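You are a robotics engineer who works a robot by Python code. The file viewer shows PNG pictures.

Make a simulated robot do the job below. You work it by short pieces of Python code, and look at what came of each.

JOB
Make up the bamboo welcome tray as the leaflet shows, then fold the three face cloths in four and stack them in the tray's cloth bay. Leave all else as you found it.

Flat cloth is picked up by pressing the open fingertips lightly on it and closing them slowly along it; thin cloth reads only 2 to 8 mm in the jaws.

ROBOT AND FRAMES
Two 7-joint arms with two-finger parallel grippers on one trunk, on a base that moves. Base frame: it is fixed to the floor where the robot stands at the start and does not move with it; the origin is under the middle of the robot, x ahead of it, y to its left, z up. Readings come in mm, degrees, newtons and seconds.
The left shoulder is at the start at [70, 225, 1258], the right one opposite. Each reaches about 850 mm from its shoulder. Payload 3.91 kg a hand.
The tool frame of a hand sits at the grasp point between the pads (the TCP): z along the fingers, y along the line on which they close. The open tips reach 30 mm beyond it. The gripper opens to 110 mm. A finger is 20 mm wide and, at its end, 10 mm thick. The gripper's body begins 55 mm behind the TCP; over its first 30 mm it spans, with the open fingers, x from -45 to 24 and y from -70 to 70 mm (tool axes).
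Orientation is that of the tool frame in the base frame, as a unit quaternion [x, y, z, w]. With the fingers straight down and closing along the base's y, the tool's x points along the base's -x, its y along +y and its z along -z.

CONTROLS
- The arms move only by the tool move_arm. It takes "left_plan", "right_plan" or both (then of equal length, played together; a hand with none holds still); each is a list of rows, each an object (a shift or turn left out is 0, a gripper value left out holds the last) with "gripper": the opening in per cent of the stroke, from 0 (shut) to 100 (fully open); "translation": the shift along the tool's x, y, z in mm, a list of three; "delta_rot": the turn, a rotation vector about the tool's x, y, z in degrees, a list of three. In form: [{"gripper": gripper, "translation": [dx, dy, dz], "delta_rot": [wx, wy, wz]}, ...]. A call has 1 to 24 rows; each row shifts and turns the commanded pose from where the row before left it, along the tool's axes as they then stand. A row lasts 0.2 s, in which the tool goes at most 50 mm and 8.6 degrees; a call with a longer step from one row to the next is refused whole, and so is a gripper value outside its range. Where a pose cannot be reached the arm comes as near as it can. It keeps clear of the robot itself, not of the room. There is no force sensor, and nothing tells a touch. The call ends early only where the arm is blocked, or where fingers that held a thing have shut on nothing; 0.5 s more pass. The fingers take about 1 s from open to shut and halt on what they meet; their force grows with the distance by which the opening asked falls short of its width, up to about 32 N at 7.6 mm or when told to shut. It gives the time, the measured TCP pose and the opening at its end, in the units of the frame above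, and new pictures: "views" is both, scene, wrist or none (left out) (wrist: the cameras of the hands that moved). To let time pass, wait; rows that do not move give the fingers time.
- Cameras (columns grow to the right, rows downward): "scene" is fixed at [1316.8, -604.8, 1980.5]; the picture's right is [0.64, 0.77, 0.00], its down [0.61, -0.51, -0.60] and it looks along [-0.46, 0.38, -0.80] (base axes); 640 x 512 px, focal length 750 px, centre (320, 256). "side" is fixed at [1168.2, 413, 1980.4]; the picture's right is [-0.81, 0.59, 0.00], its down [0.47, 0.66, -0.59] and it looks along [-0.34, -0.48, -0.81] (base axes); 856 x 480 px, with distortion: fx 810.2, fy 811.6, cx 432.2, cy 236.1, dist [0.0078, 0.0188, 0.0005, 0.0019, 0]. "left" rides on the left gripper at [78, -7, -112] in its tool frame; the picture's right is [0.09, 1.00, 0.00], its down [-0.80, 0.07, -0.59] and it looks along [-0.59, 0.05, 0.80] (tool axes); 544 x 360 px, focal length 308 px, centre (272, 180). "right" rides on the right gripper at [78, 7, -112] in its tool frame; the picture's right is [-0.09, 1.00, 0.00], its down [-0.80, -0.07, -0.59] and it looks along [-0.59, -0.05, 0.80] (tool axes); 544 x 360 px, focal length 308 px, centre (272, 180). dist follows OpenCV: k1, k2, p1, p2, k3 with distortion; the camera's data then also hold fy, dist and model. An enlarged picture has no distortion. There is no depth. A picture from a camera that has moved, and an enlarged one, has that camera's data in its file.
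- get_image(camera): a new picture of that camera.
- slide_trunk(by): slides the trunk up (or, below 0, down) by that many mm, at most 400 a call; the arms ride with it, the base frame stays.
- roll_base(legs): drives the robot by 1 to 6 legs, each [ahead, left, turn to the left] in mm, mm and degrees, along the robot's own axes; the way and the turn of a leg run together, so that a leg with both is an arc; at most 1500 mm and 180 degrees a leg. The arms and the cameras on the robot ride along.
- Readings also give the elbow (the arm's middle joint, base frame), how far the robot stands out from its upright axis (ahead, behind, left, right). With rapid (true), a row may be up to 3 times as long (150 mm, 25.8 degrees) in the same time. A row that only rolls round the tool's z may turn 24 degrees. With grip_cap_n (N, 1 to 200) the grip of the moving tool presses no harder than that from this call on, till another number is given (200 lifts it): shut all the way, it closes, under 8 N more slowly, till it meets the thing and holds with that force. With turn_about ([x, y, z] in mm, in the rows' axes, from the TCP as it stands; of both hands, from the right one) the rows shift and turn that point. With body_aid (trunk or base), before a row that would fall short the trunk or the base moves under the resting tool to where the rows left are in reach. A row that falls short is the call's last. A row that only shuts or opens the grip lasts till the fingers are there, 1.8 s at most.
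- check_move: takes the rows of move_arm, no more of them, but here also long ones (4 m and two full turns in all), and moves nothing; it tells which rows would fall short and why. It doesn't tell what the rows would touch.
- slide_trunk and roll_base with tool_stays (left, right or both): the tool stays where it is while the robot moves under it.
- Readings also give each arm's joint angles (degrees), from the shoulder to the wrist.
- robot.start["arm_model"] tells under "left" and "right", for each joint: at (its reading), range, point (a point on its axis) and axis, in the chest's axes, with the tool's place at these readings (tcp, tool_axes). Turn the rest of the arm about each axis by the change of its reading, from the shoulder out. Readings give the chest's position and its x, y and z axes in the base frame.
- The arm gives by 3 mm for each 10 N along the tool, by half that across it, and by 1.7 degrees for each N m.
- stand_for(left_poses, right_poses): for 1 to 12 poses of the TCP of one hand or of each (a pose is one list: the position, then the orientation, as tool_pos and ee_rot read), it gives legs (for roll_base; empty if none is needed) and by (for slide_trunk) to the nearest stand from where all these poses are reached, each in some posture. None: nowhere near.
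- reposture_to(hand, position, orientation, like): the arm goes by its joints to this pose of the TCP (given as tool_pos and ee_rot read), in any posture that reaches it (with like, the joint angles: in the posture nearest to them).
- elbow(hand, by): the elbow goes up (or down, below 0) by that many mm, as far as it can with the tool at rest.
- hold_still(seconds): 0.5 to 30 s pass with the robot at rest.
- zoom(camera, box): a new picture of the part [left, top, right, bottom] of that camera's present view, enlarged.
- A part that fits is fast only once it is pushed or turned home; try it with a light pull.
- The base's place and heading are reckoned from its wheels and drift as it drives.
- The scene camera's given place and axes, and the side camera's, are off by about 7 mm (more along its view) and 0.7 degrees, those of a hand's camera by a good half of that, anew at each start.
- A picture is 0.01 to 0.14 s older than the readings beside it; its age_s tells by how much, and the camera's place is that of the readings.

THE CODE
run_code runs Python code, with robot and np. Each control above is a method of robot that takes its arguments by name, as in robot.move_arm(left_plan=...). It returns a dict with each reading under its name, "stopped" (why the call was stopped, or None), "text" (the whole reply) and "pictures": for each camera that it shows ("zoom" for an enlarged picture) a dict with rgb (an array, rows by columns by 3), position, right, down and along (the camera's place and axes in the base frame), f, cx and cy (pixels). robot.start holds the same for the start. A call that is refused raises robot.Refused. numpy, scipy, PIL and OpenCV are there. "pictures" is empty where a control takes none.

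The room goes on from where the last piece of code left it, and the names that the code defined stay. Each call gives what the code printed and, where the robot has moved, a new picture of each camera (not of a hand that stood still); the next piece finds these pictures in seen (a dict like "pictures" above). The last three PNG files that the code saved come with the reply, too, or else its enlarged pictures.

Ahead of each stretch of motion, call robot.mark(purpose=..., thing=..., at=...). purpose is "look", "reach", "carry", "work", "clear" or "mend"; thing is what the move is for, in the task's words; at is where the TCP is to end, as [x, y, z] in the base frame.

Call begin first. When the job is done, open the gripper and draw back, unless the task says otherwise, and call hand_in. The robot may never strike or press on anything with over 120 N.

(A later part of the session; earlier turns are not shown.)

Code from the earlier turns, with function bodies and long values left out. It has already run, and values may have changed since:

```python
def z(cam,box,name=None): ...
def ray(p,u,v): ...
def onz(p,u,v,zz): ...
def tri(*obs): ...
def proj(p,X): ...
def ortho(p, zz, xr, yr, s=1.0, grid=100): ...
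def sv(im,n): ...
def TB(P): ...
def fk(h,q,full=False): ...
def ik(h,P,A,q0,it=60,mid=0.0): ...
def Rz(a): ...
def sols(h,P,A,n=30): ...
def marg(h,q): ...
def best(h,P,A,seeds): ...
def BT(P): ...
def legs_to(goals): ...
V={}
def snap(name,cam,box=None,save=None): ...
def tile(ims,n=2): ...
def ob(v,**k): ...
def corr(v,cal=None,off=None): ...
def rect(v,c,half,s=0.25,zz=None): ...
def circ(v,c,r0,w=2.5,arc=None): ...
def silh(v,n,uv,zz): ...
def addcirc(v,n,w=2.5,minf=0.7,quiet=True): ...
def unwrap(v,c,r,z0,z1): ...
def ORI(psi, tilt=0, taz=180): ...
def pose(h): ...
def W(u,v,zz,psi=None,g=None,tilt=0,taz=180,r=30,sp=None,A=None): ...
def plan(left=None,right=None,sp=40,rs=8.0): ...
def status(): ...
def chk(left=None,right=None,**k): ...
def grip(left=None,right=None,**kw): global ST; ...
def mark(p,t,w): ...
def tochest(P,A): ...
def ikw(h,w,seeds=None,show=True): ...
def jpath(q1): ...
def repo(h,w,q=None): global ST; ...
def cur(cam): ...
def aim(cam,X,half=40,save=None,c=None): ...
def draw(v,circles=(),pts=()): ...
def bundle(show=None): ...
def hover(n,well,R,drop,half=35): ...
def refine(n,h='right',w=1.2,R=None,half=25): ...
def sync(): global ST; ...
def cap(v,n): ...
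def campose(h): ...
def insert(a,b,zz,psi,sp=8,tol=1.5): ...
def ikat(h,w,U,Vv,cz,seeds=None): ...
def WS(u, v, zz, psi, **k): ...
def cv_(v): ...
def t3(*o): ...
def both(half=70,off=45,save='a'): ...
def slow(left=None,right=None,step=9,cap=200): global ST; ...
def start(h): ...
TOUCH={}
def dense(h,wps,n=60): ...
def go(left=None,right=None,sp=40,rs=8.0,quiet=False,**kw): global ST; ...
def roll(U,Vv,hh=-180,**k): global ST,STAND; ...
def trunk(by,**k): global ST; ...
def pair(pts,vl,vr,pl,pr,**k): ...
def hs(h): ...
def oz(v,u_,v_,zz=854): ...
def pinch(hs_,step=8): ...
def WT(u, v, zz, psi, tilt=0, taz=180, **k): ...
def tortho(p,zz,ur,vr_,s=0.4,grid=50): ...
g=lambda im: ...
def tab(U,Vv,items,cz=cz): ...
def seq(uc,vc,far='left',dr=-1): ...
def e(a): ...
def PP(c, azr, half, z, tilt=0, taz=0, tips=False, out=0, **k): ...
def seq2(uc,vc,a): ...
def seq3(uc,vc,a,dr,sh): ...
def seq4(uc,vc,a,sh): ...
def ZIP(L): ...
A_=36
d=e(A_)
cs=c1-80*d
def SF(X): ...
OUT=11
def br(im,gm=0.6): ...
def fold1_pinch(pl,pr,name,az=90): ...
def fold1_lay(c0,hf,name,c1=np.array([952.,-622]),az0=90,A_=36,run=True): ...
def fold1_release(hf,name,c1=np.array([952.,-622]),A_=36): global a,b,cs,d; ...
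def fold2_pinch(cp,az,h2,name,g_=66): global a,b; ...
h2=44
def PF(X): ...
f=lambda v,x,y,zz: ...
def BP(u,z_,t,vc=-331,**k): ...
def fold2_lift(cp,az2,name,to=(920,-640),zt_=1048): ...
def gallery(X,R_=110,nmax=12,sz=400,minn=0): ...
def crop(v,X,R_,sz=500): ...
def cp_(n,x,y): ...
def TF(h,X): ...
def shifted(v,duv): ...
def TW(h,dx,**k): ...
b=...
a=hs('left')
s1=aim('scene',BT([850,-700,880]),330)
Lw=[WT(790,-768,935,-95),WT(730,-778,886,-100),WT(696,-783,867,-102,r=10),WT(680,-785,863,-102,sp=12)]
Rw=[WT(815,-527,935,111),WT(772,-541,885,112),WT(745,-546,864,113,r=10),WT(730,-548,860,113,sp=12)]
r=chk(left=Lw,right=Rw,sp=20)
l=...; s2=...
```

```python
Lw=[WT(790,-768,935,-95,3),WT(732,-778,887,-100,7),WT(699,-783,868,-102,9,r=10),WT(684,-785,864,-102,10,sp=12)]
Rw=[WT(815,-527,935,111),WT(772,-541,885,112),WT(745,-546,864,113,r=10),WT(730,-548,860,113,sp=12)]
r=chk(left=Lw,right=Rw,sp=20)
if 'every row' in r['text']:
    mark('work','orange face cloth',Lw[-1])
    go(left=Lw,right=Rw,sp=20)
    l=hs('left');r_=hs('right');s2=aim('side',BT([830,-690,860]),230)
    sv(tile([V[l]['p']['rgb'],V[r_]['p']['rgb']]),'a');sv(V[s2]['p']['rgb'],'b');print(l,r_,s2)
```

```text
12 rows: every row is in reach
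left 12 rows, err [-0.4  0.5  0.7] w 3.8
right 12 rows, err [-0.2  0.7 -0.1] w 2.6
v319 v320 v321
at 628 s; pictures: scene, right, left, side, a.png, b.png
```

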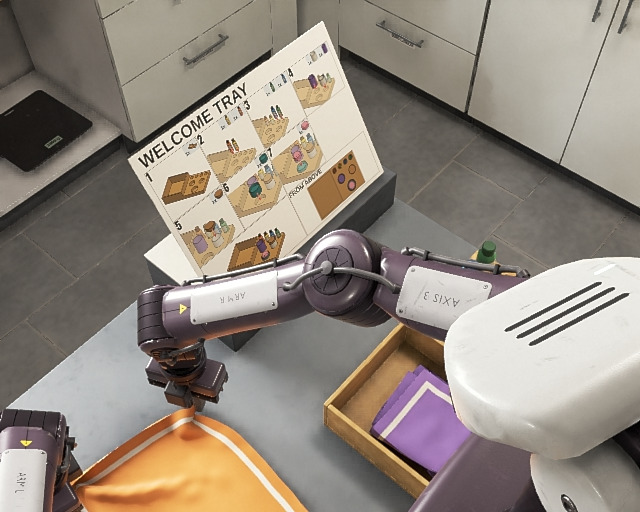

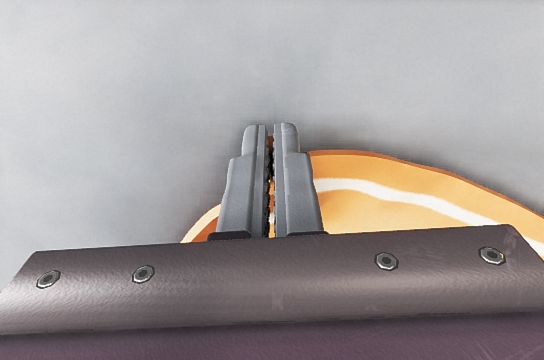

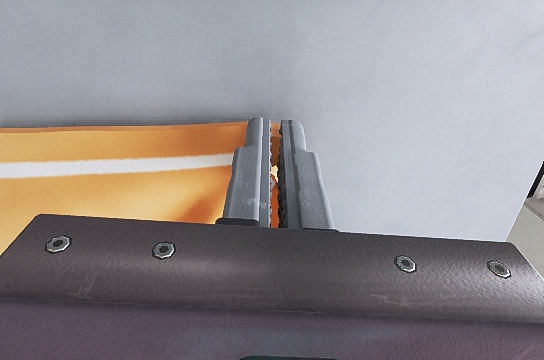

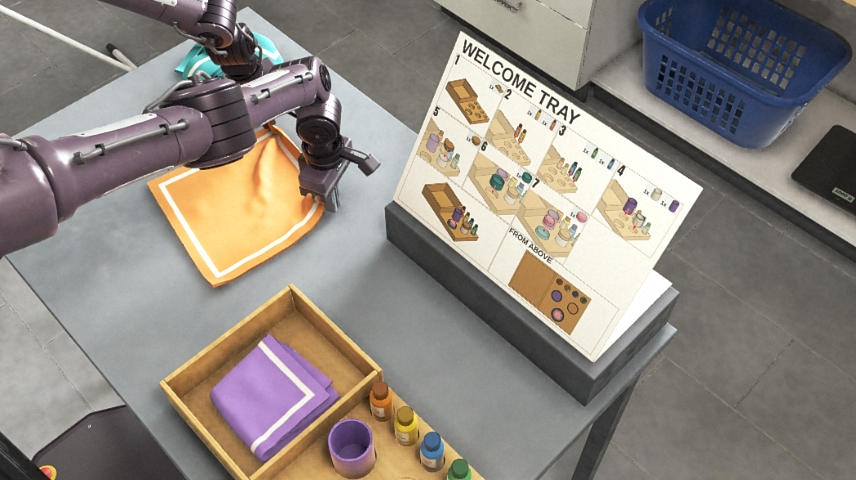

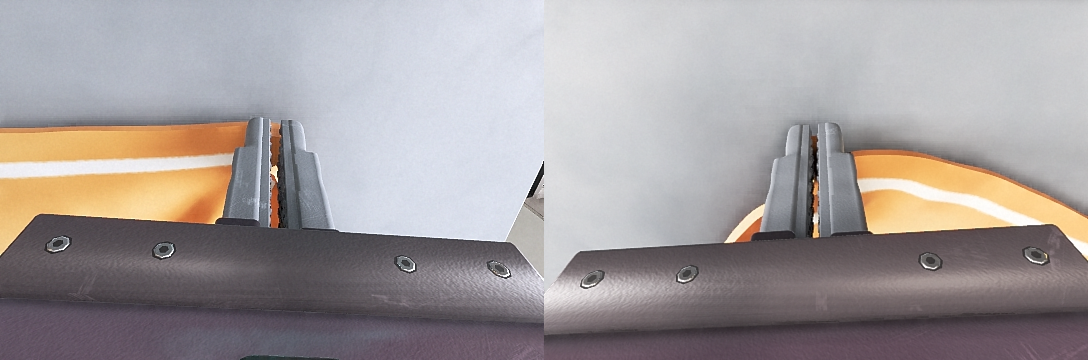

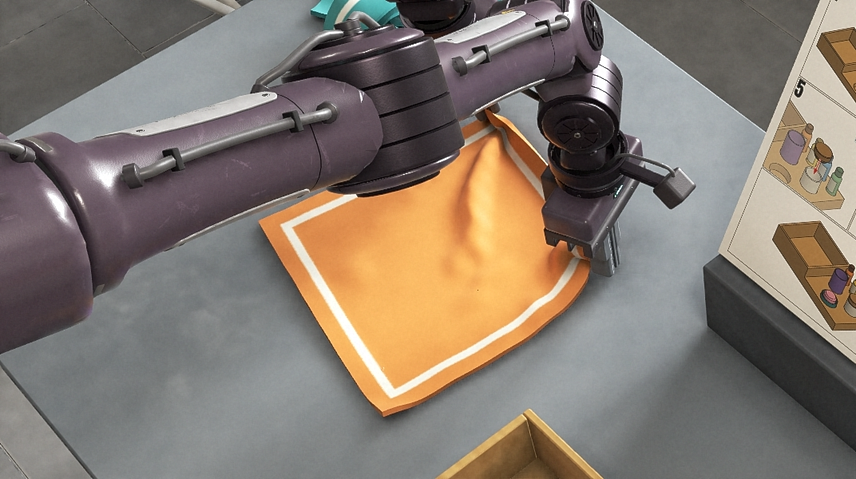

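```python
Lw=[WT(684,-785,865,-102,10,g=34,sp=1.5,r=2),WT(676,-792,885,-102,9,g=38,sp=10,r=8),WT(690,-800,935,-102,6,g=55,r=20),W(800,-805,985,-102,g=72)]
Rw=[WT(730,-548,861,113,g=44,sp=1.5,r=2),WT(726,-541,882,113,g=46,sp=10,r=8),WT(745,-545,935,103,g=58,r=20),W(848,-579,985,78,g=72)]
r=chk(left=Lw,right=Rw,sp=35)
if 'every row' in r['text']:
    mark('clear','orange face cloth',Lw[-1])
    go(left=Lw,right=Rw,sp=35)
    l=hs('left');r_=hs('right');s2=aim('side',BT([830,-690,860]),230);s1=aim('scene',BT([830,-690,860]),230)
    sv(tile([tortho(cv_(n),854,(620,1040),(-900,-480),s=0.7) for n in (l,r_,s2,s1)]),'a');print(l,r_,s2,s1)
```

```text
9 rows: every row is in reach
left 9 rows, err [ 1.4 -0.7  0. ] w 71.8
right 9 rows, err [ 0.3 -0.3 -0.2] w 72.3
v322 v323 v324 v325
at 631 s; pictures: scene, right, left, side, a.png
```

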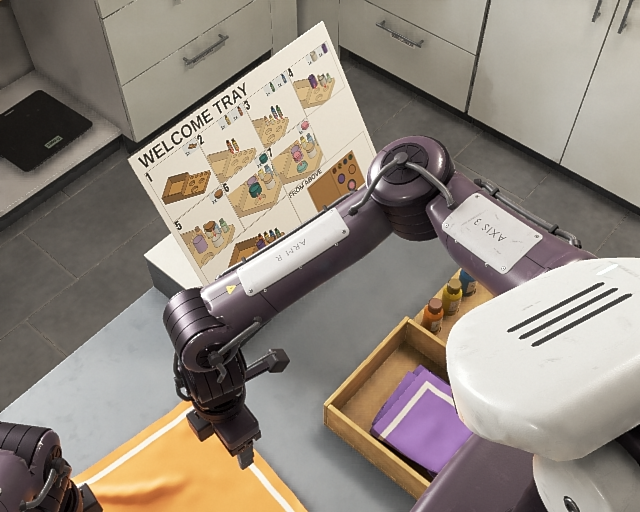

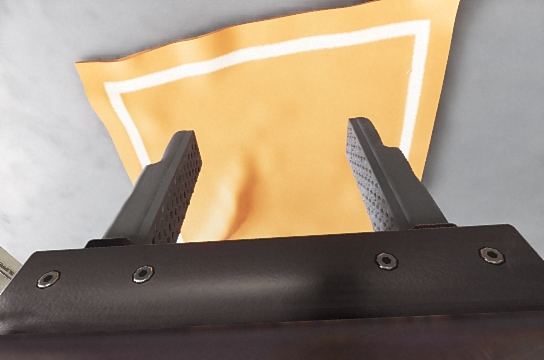

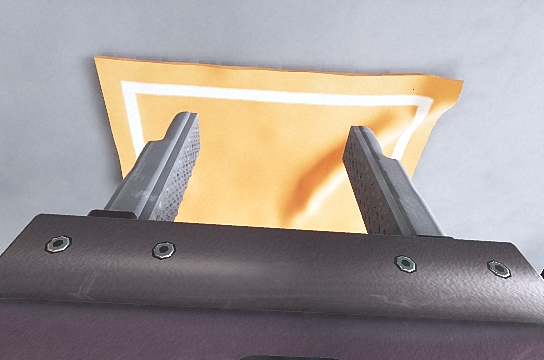

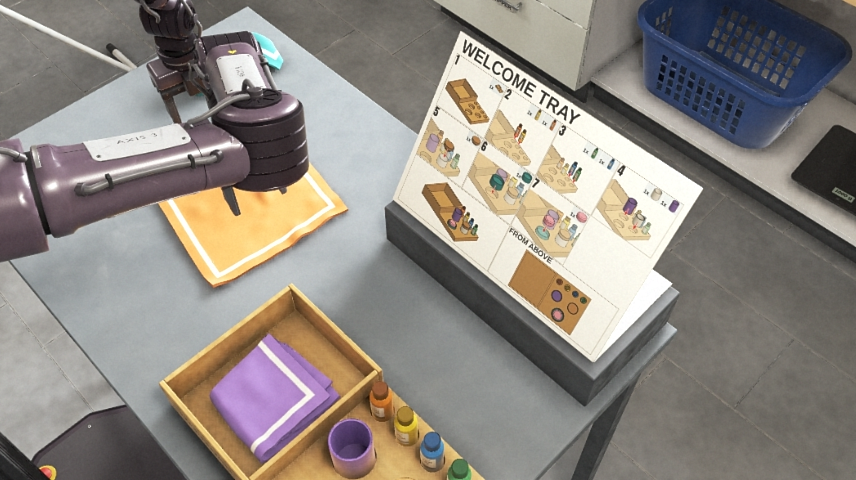

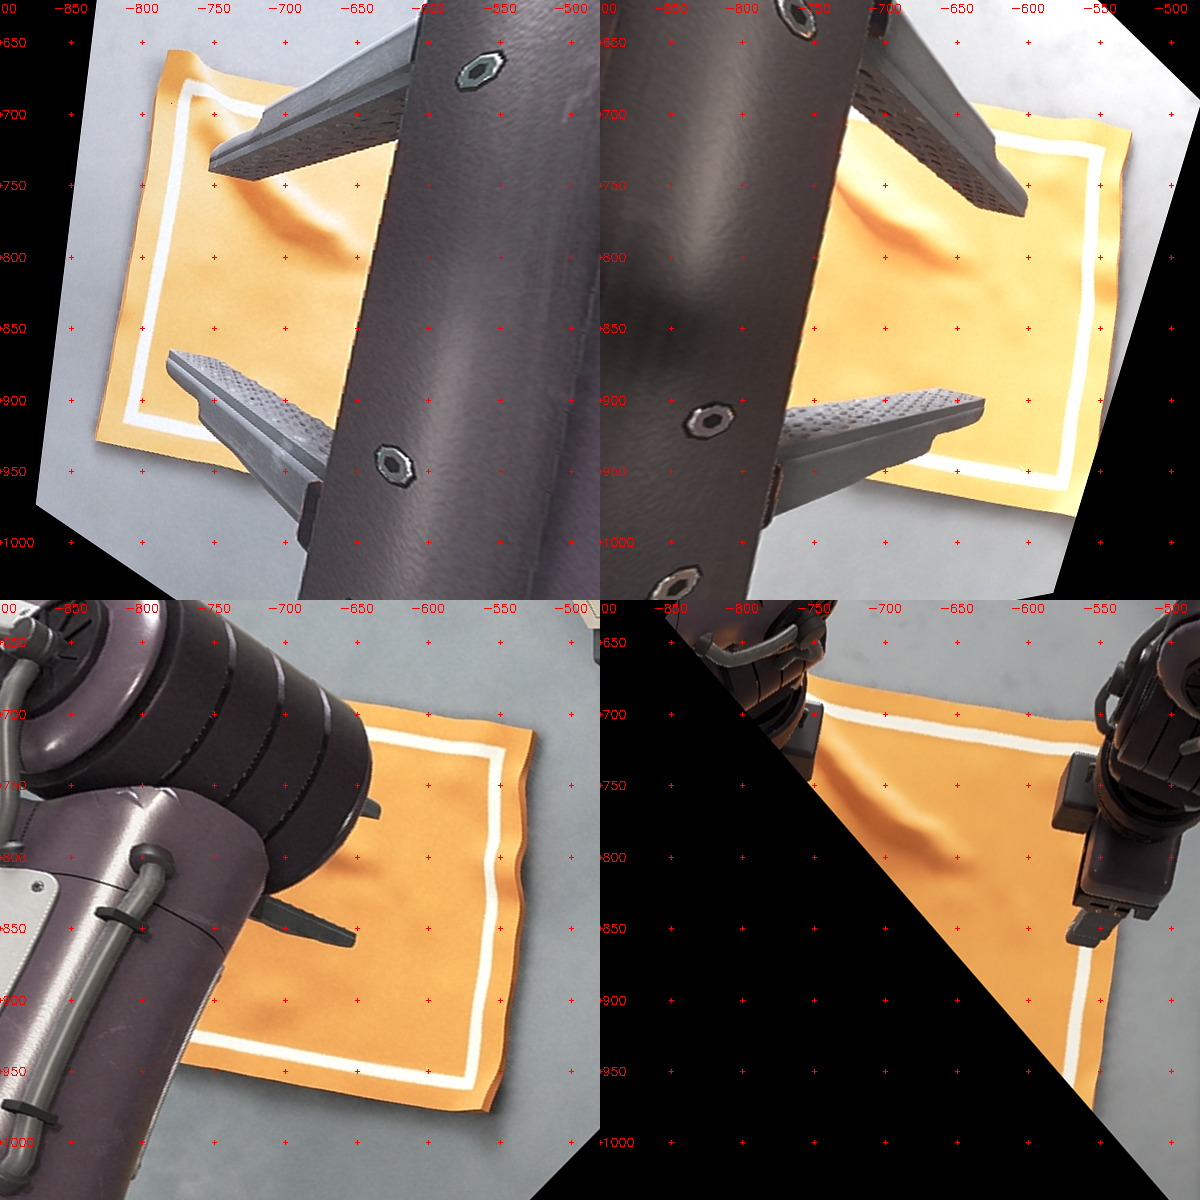

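```python
fold1_pinch((799.5,-792),(846.5,-561),'orange face cloth',az=79)
l=hs('left');r_=hs('right');s2=aim('side',BT([830,-690,860]),230);s1=aim('scene',BT([830,-690,860]),230)
sv(tile([tortho(cv_(n),854,(620,1040),(-900,-480),s=0.7) for n in (l,r_,s2,s1)]),'a');print(l,r_,s2,s1);status()
```

```text
left 7 rows, err [0.3 0.2 2.1] w 71.8
right 7 rows, err [ 0.2 -0.1  2.1] w 72.3
left width 14.7 [ 799.5 -791.9  884.1] None
right width 15.0 [ 847.  -561.9  884.1] None
left width 7.2 None
right width 7.8 None
v326 v327 v328 v329
left [ 799.  -792.2  884.1] psi 258.8 tilt 0.5 w 7.2 [  76.   18. -124.   65.  -49.    2.   41.] elb [ 961. -946. 1335.]
right [ 847.  -562.1  884.6] psi 79.0 tilt 0.1 w 7.8 [  70.   16. -113.   71.  -56.  -10.   67.] elb [ 968. -352. 1308.]
t 642.3 stopped None
at 642 s; pictures: scene, right, left, side, a.png
```

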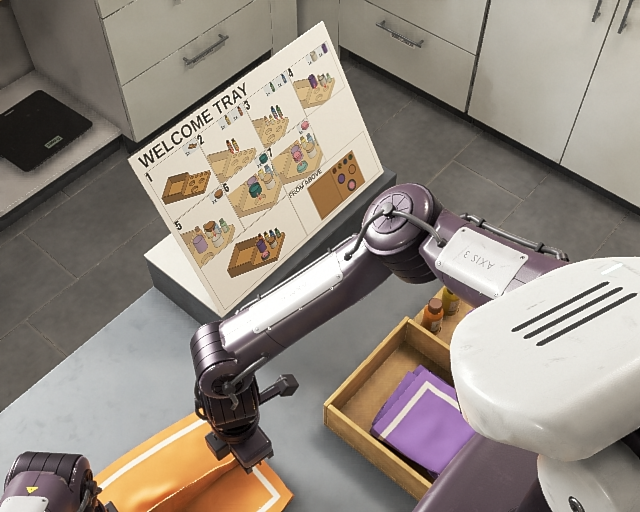

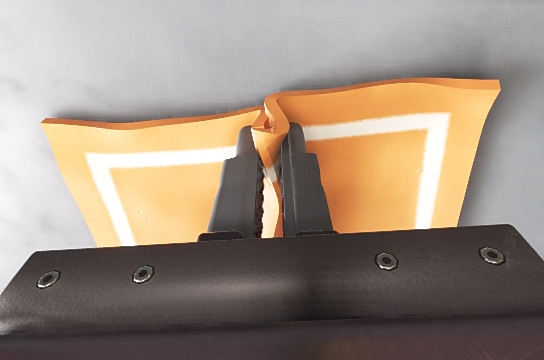

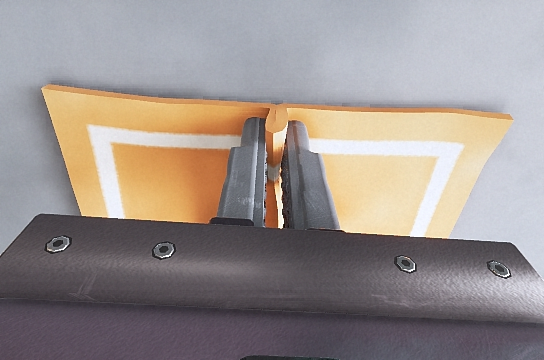

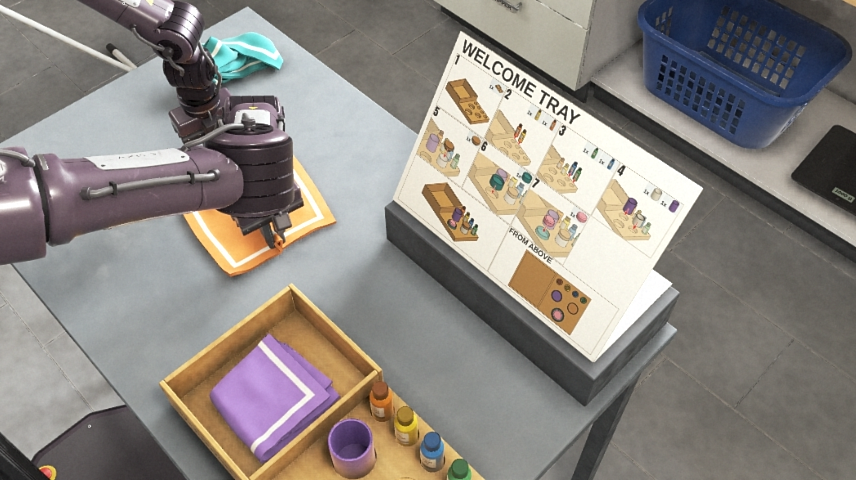

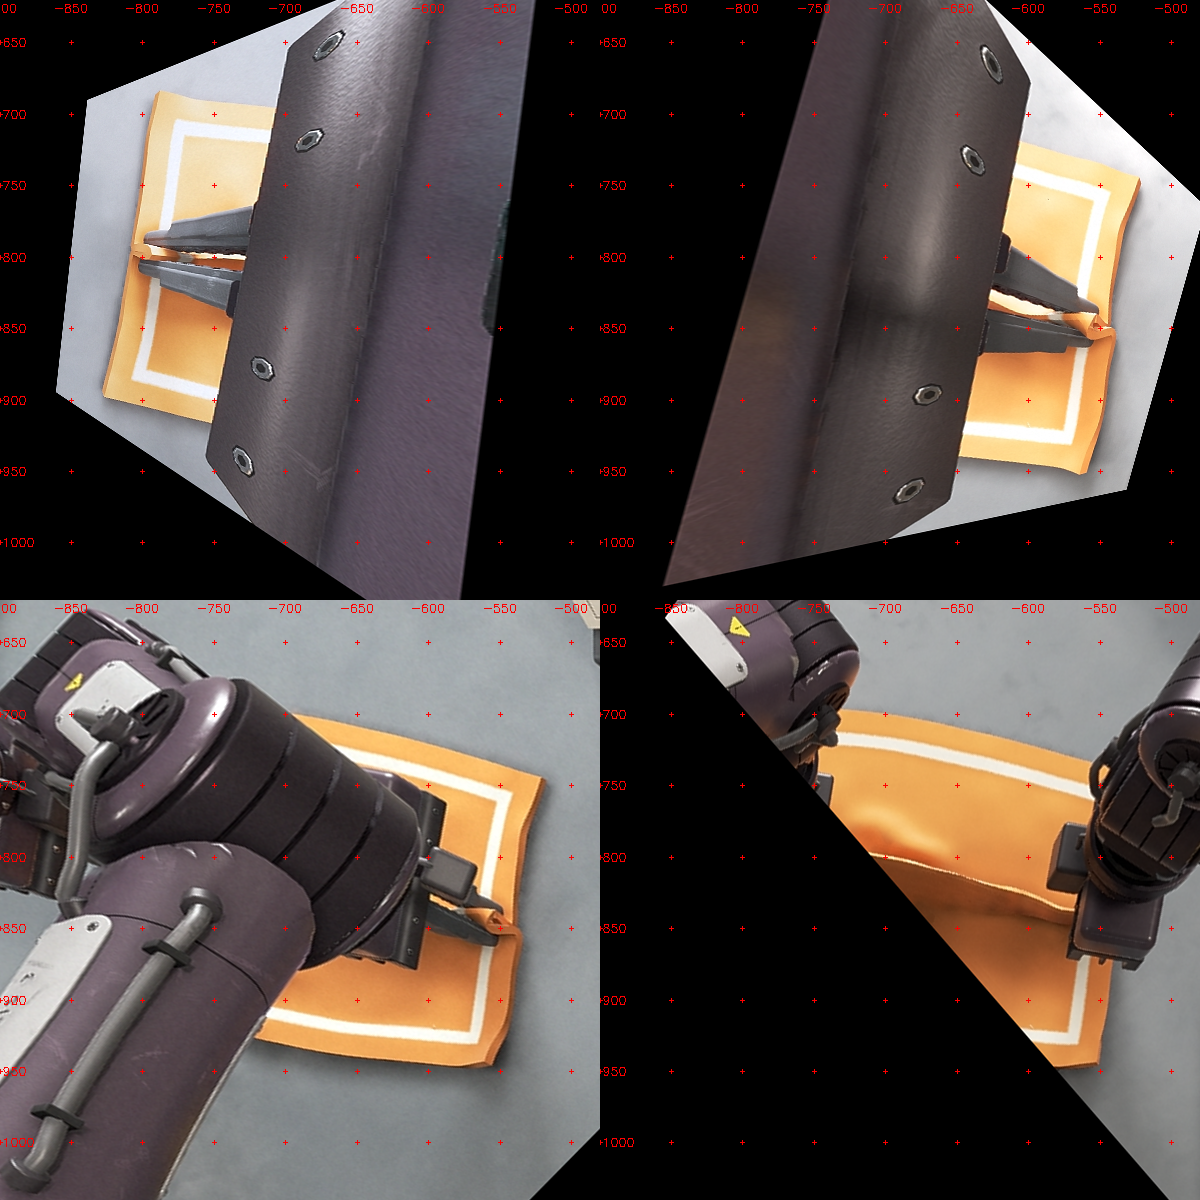

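```python
fold1_lay((823,-677),117.3,'orange face cloth',az0=78.3)
l=hs('left');r_=hs('right');s2=aim('side',BT([890,-660,860]),230);s1=aim('scene',BT([890,-660,860]),230)
sv(tile([V[s2]['p']['rgb'],V[s1]['p']['rgb']]),'a');print(l,r_,s2,s1);status()
```

```text
29 rows: every row is in reach
left 19 rows, err [ 0.2  0.5 -0.2] w 6.7
right 19 rows, err [0.5 0.1 0.3] w 7.0
left 15 rows, err [-0.6 -1.2 -0.2] w 6.6
right 15 rows, err [-1.2 -2.5  0.1] w 7.2
v330 v331 v332 v333
left [ 920.8 -790.4  890.8] psi 305.9 tilt 7.2 w 6.6 [  75.   32. -122.   91.  -49.   -7.   94.] elb [  987. -1012.  1337.]
right [ 782.4 -601.9  891.1] psi 125.9 tilt 7.3 w 7.2 [  70.  -10. -125.   31.  -63.   16.   14.] elb [ 969. -485. 1305.]
t 651.1 stopped None
at 651 s; pictures: scene, right, left, side, a.png
```

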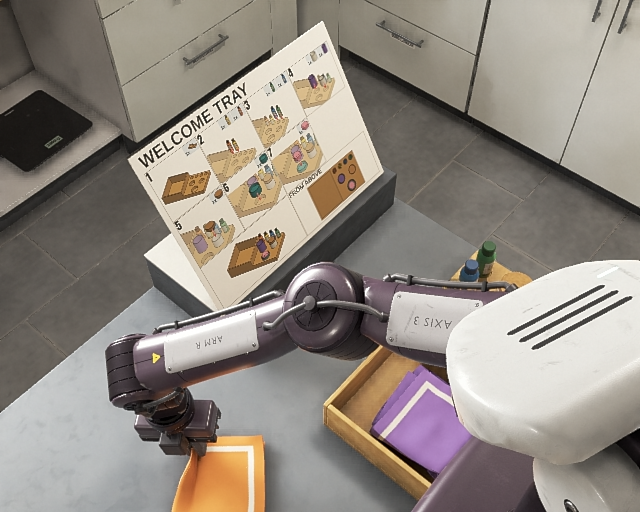

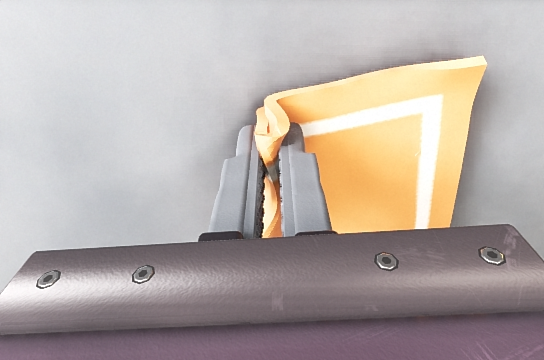

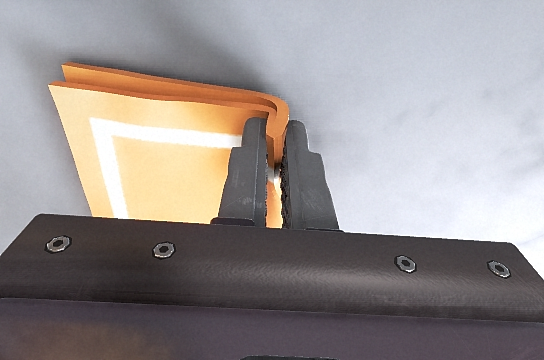

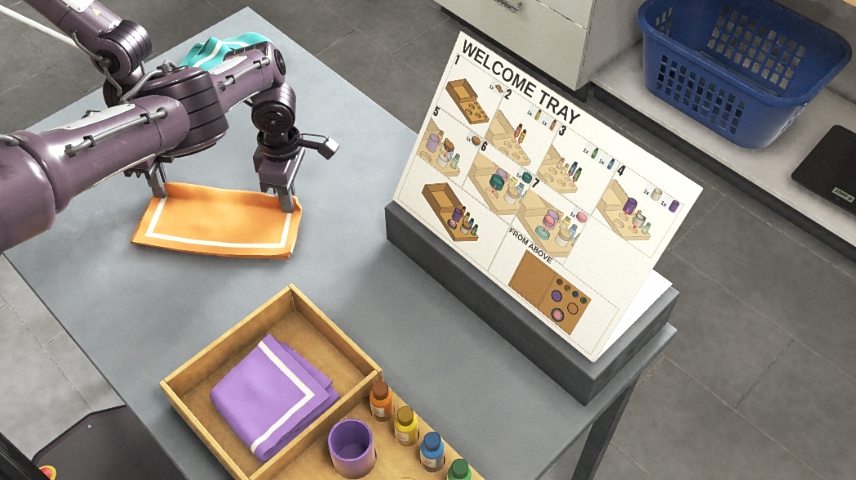

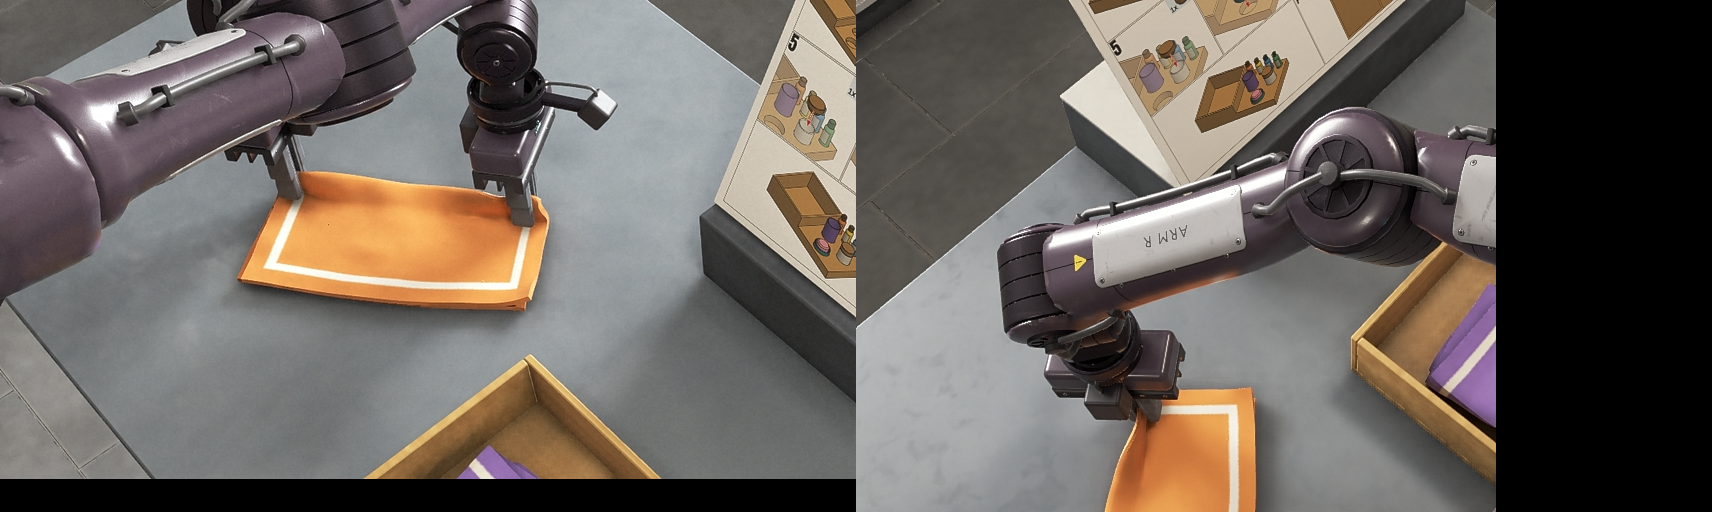

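```python
fold1_release(117.3,'orange face cloth')
s2=aim('side',BT([890,-660,860]),200)
sv(tile([tortho(cv_(n),858,(720,1080),(-860,-480),s=0.65) for n in (a,b,s2)],3),'c');print(a,b,s2,cs);status()
```

```text
19 rows: every row is in reach
left 19 rows, err [-0.3  0.7 -0.1] w 65.9
right 19 rows, err [ 1.4  0.4 -0.2] w 66.2
v334 v335 v336 [ 887.3 -669. ]
left [ 843.3 -700.   949.9] psi 216.3 tilt 12.0 w 65.9 [  86.   13. -126.   76.  -50.   16.   13.] elb [ 945. -919. 1383.]
right [ 932.4 -636.9  949.8] psi 36.1 tilt 12.1 w 66.2 [  63.   23. -100.  100.  -62.  -36.  123.] elb [ 989. -320. 1282.]
t 655.8 stopped None
at 656 s; pictures: scene, right, left, side, a.png, b.png, c.png
```

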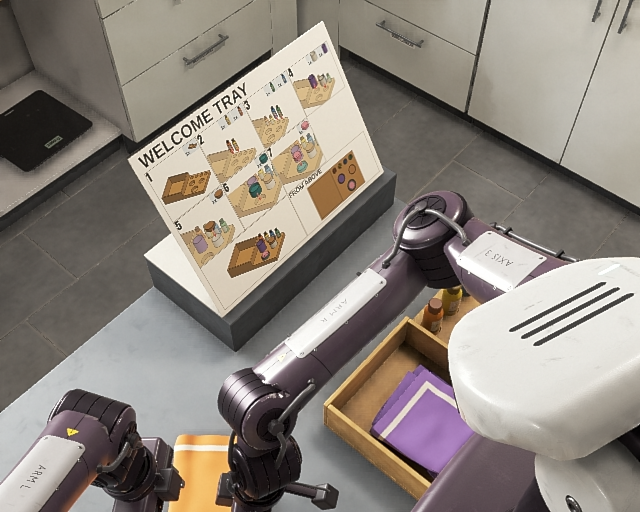

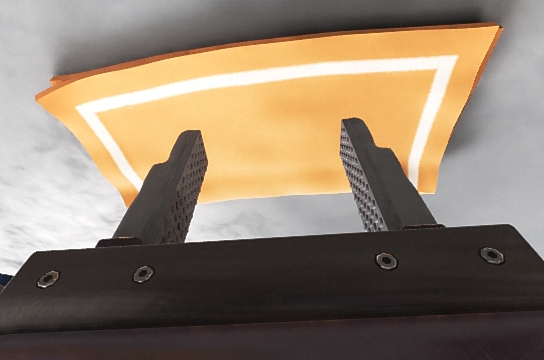

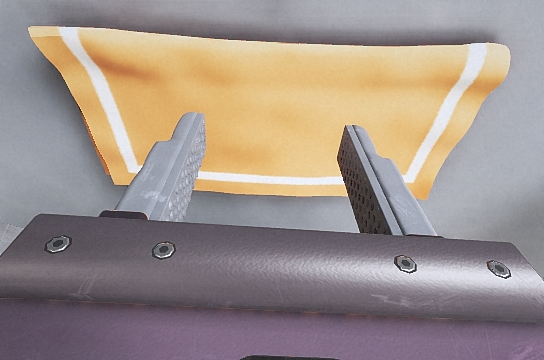

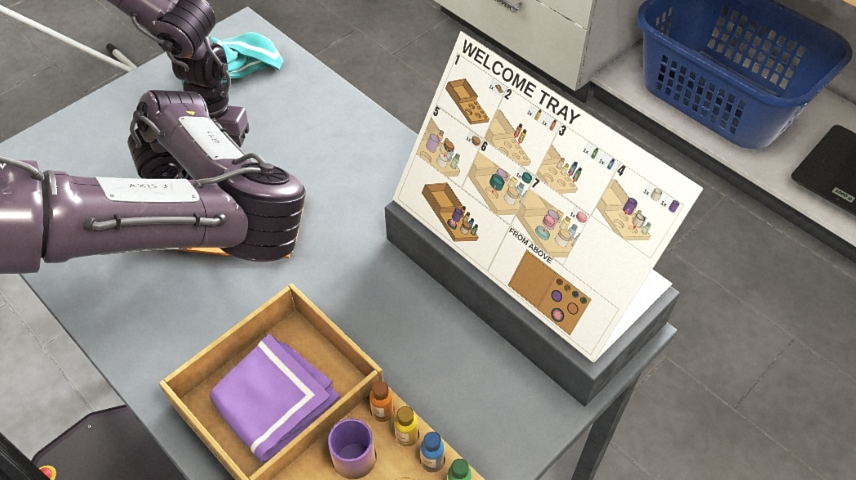

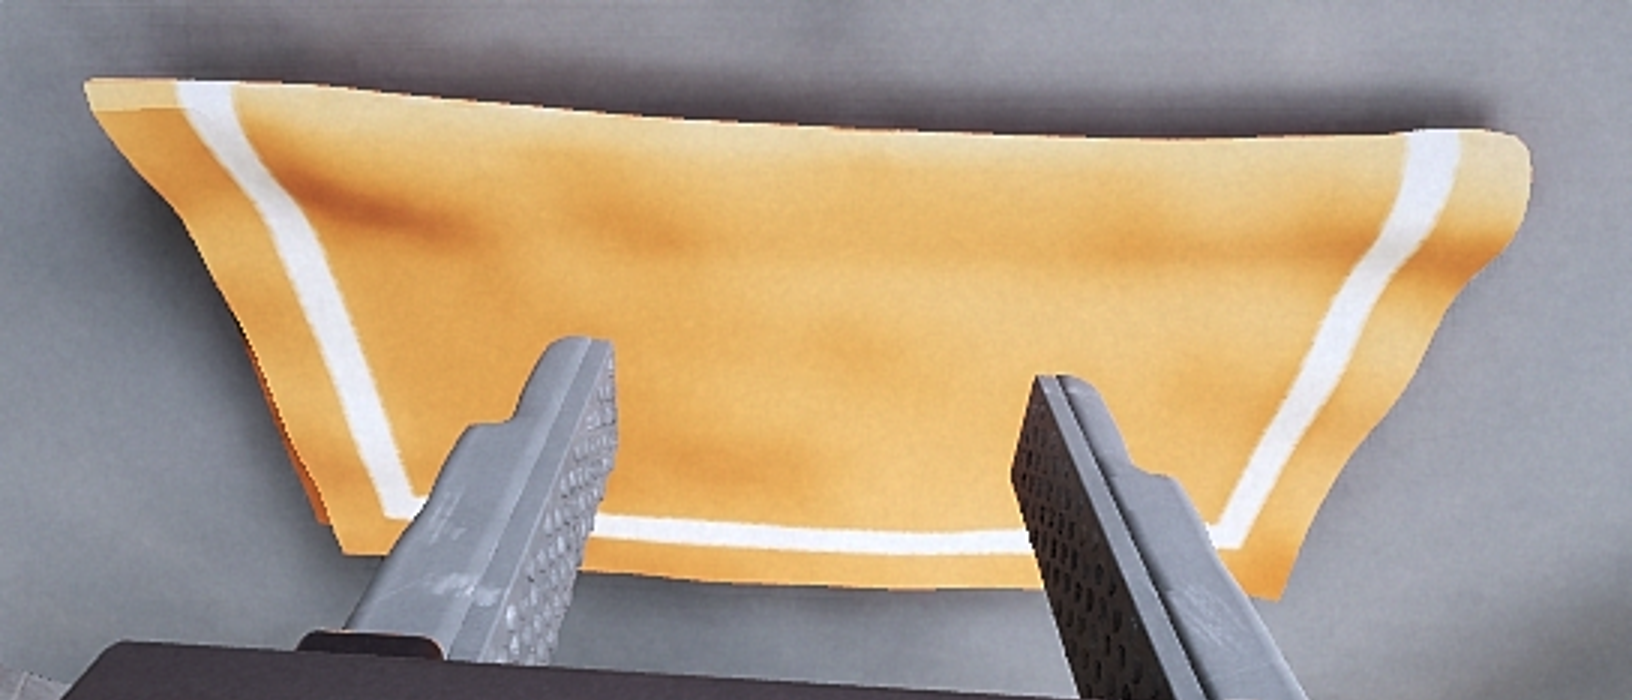

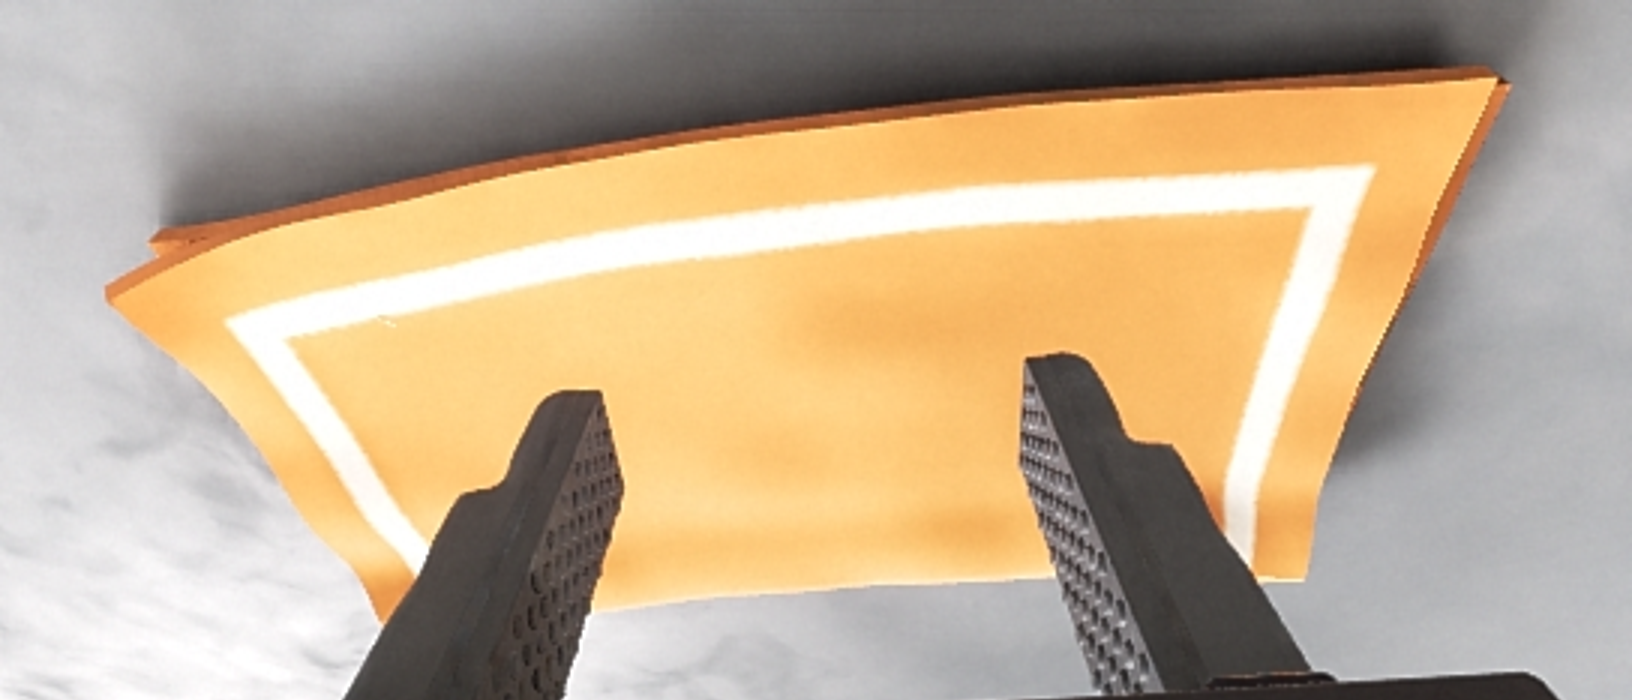

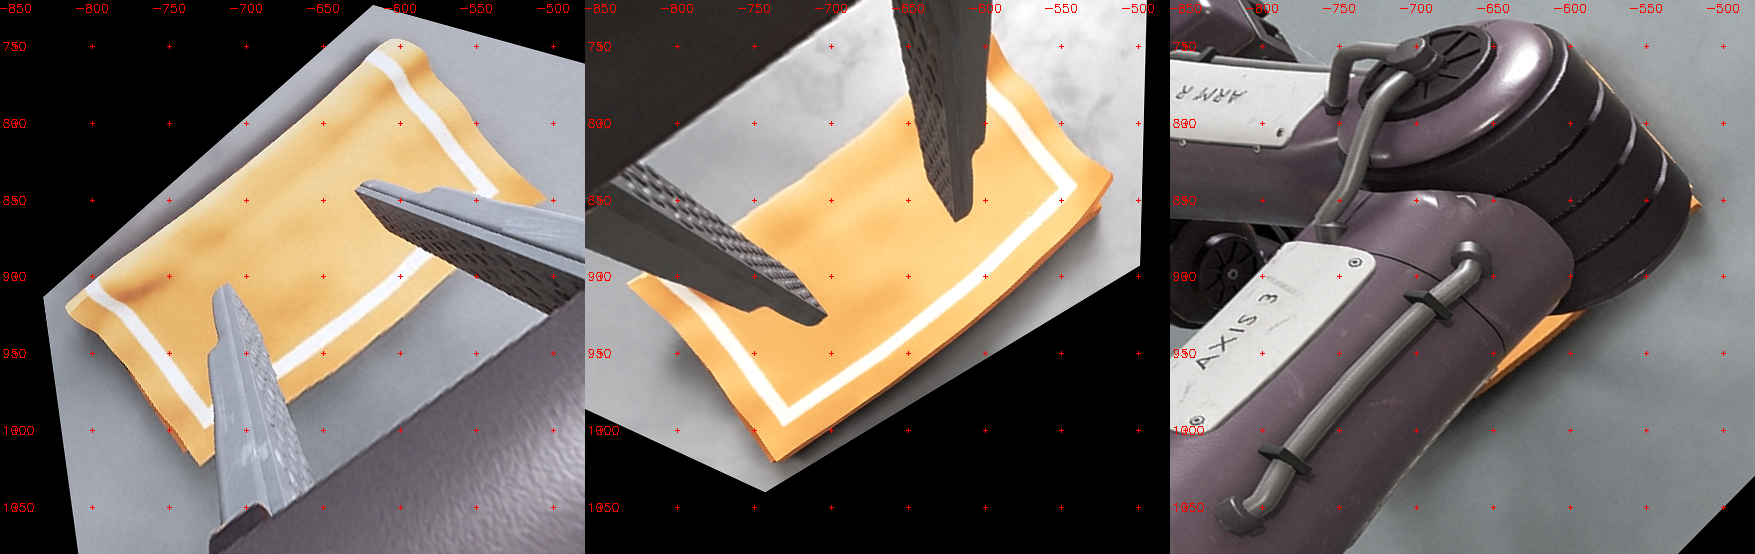

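```python
def T3(pa,pb): 
    X=t3((a,pa[0]/3,pa[1]/3),(b,pb[0]/3,pb[1]/3));return SF(X),X[1]
print('stripe -y',T3((388,516),(1376,166)))
print('stripe +y',T3((1240,548),(226,321)))
print('corner -y',T3((345,553),(1495,78)))
print('corner +y',T3((1281,600),(110,300)))
print('crease -y',T3((88,80),(1307,580)))
for p in [(88,80),(178,80),(800,127),(1460,130),(1525,140)]: print(p,SF(oz(a,p[0]/3,p[1]/3,862)),SF(oz(a,p[0]/3,p[1]/3,870)))
for p in [(800,128),(800,115),(150,240),(1508,85),(900,585)]: print(p,SF(oz(b,p[0]/3,p[1]/3,858)),SF(oz(b,p[0]/3,p[1]/3,864)))
print(T3((880,589),(780,133)))
```

```text
stripe -y (array([  53.6, -112.4,  860. ]), np.float64(1.4))
stripe +y (array([ 39.5, 130. , 861. ]), np.float64(0.5))
corner -y (array([  69.6, -127.8,  861.3]), np.float64(1.0))
corner +y (array([ 51.4, 144.9, 869. ]), np.float64(0.8))
crease -y (array([ -67. , -132.7,  868.7]), np.float64(2.0))
(88, 80) [ -64.4 -135.2  862. ] [ -68.2 -129.3  870. ]
(178, 80) [ -66.  -118.6  862. ] [ -69.7 -113.5  870. ]
(800, 127) [-68.5  -4.3 862. ] [-72.1  -4.4 870. ]
(1460, 130) [-80.1 119.3 862. ] [-83.2 113.6 870. ]
(1525, 140) [-79.5 132.6 862. ] [-82.6 126.3 870. ]
(800, 128) [ 69.8  -0.5 858. ] [ 72.5  -0.7 864. ]
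(800, 115) [ 72.3  -0.8 858. ] [ 74.9  -0.9 864. ]
(150, 240) [ 58.3 136.4 858. ] [ 61.4 131.6 864. ]
(1508, 85) [  66.3 -134.4  858. ] [  69.1 -130.1  864. ]
(900, 585) [-72.  -18.3 858. ] [-64.6 -17.9 864. ]
(array([ 68.7,  17. , 861.2]), np.float64(13.8))
at 656 s; pictures: none, as the robot has not moved
```

```python
print(OUT,h2,A_)
cp=cs+(-1.5)*d+(2.5+6.5)*e(126);az2=39.3;h2=44
fold2_pinch(cp,az2,h2,'orange face cloth');status()
```

```text
11 44 36
6 rows: every row is in reach
left 6 rows, err [-0.4 -0.1  1.6] w 65.9
right 6 rows, err [0.4 0.1 1.6] w 66.2
left width 16.0 [ 841.8 -694.   887.7] None
right width 15.4 [ 919.2 -631.5  888. ] None
left width 10.2 None
right width 7.8 None
left [ 842.2 -694.   888.2] psi 219.2 tilt 10.8 w 10.2 [  76.    9. -125.   64.  -49.   12.   10.] elb [ 952. -898. 1331.]
right [ 918.8 -631.6  887.9] psi 39.3 tilt 11.0 w 7.8 [  58.   21. -103.   88.  -52.  -33.  109.] elb [ 997. -331. 1261.]
t 663.1 stopped None
at 663 s; pictures: scene, right, left, side, a.png, b.png
```

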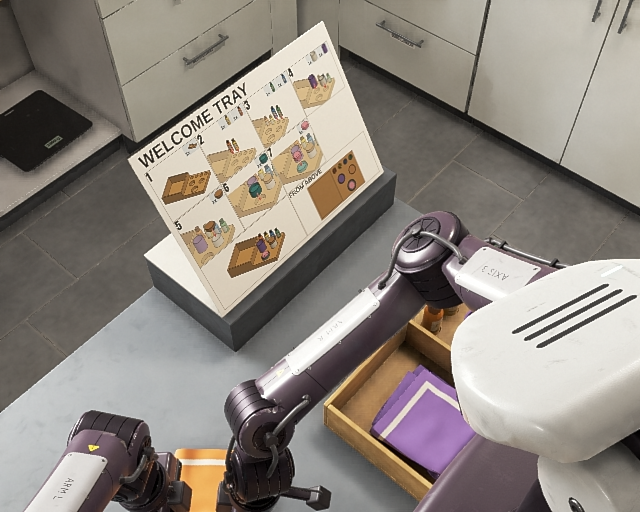

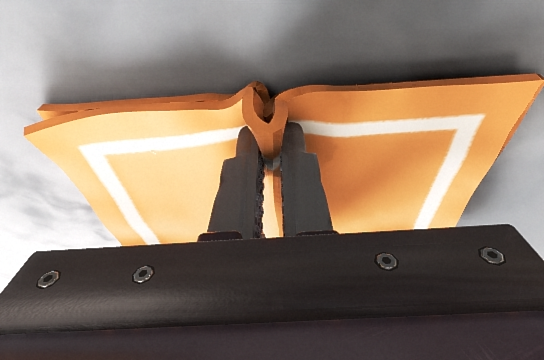

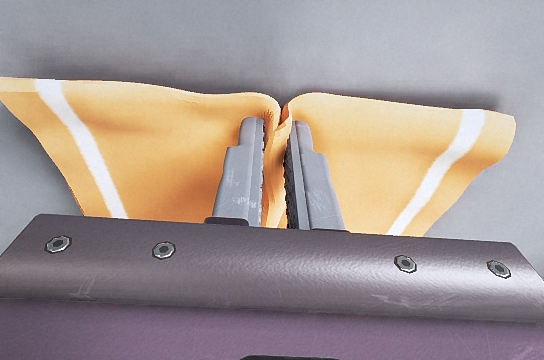

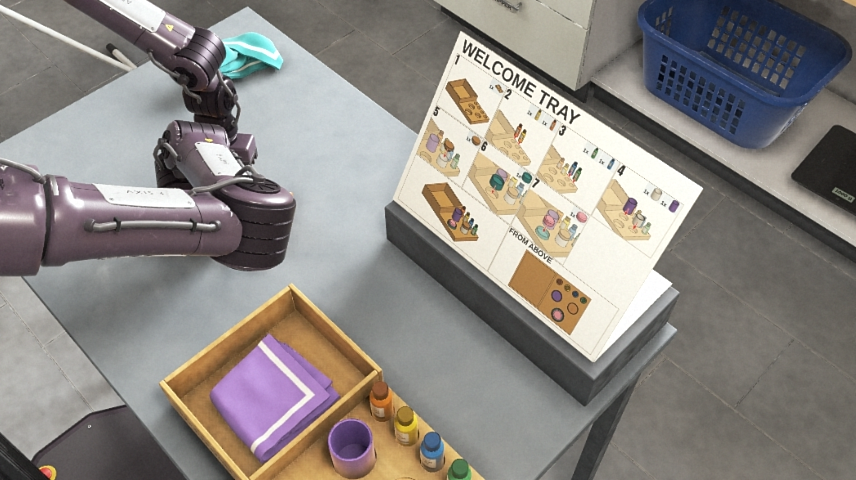

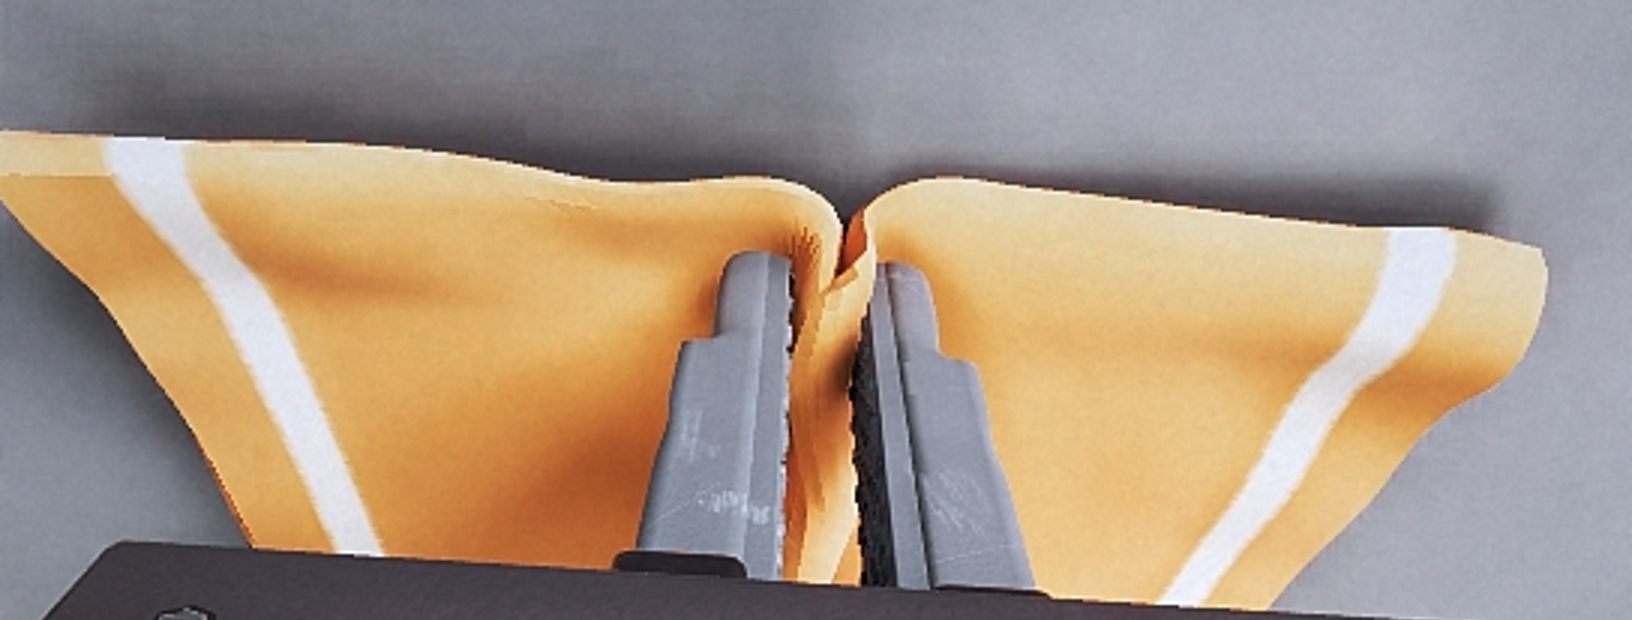

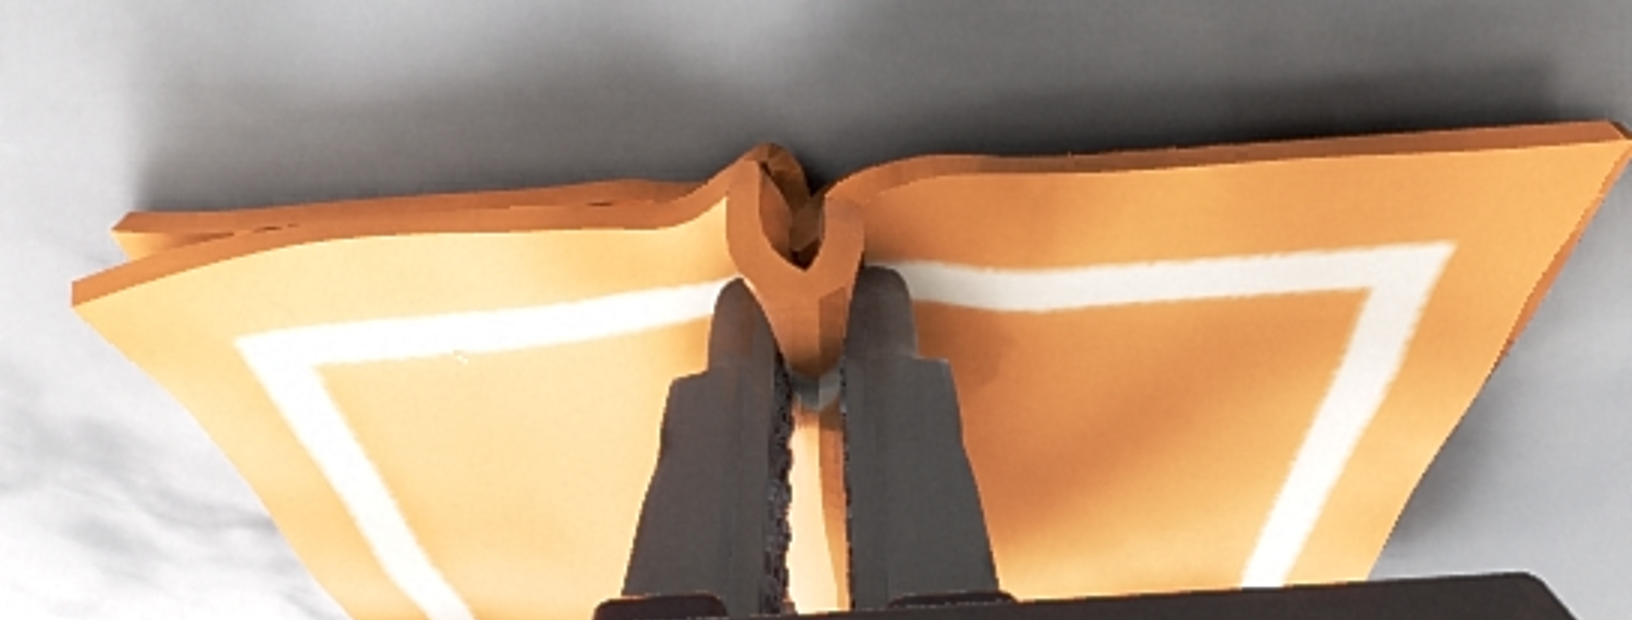

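```python
for nm,v_,p,zz in [('R stripe +y',b,(235,342),861),('R stripe -y',b,(1457,241),860),('R corner +y top',b,(75,305),868),('R corner +y bot',b,(112,232),856),('R corner -y',b,(1632,140),861),('L stripe -y',a,(105,150),868),('L stripe +y',a,(1455,232),868),('L end +y',a,(1545,255),868),('L side -y',a,(330,548),860),('L side +y',a,(1205,603),860)]:
    print(nm,PF(oz(v_,p[0]/3,(p[1]+100)/3,zz)))
zr=aim('right',BT([*(cp+62*e(az2)),862]),22);sv(br(V[zr]['p']['rgb'],0.7),'a')
```

```text
R stripe +y [ 50.9  93.1 861. ]
R stripe -y [ 51.8 -98.2 860. ]
R corner +y top [ 65.4 106.1 868. ]
R corner +y bot [ 69.6 104.  856. ]
R corner -y [  67.6 -114.5  861. ]
L stripe -y [-70.6 -94.6 868. ]
L stripe +y [-75.   86.5 868. ]
L end +y [-72.6 101.3 868. ]
L side -y [ 28.7 -97.7 860. ]
L side +y [ 30.1  96.  860. ]
at 663 s; pictures: a.png
```

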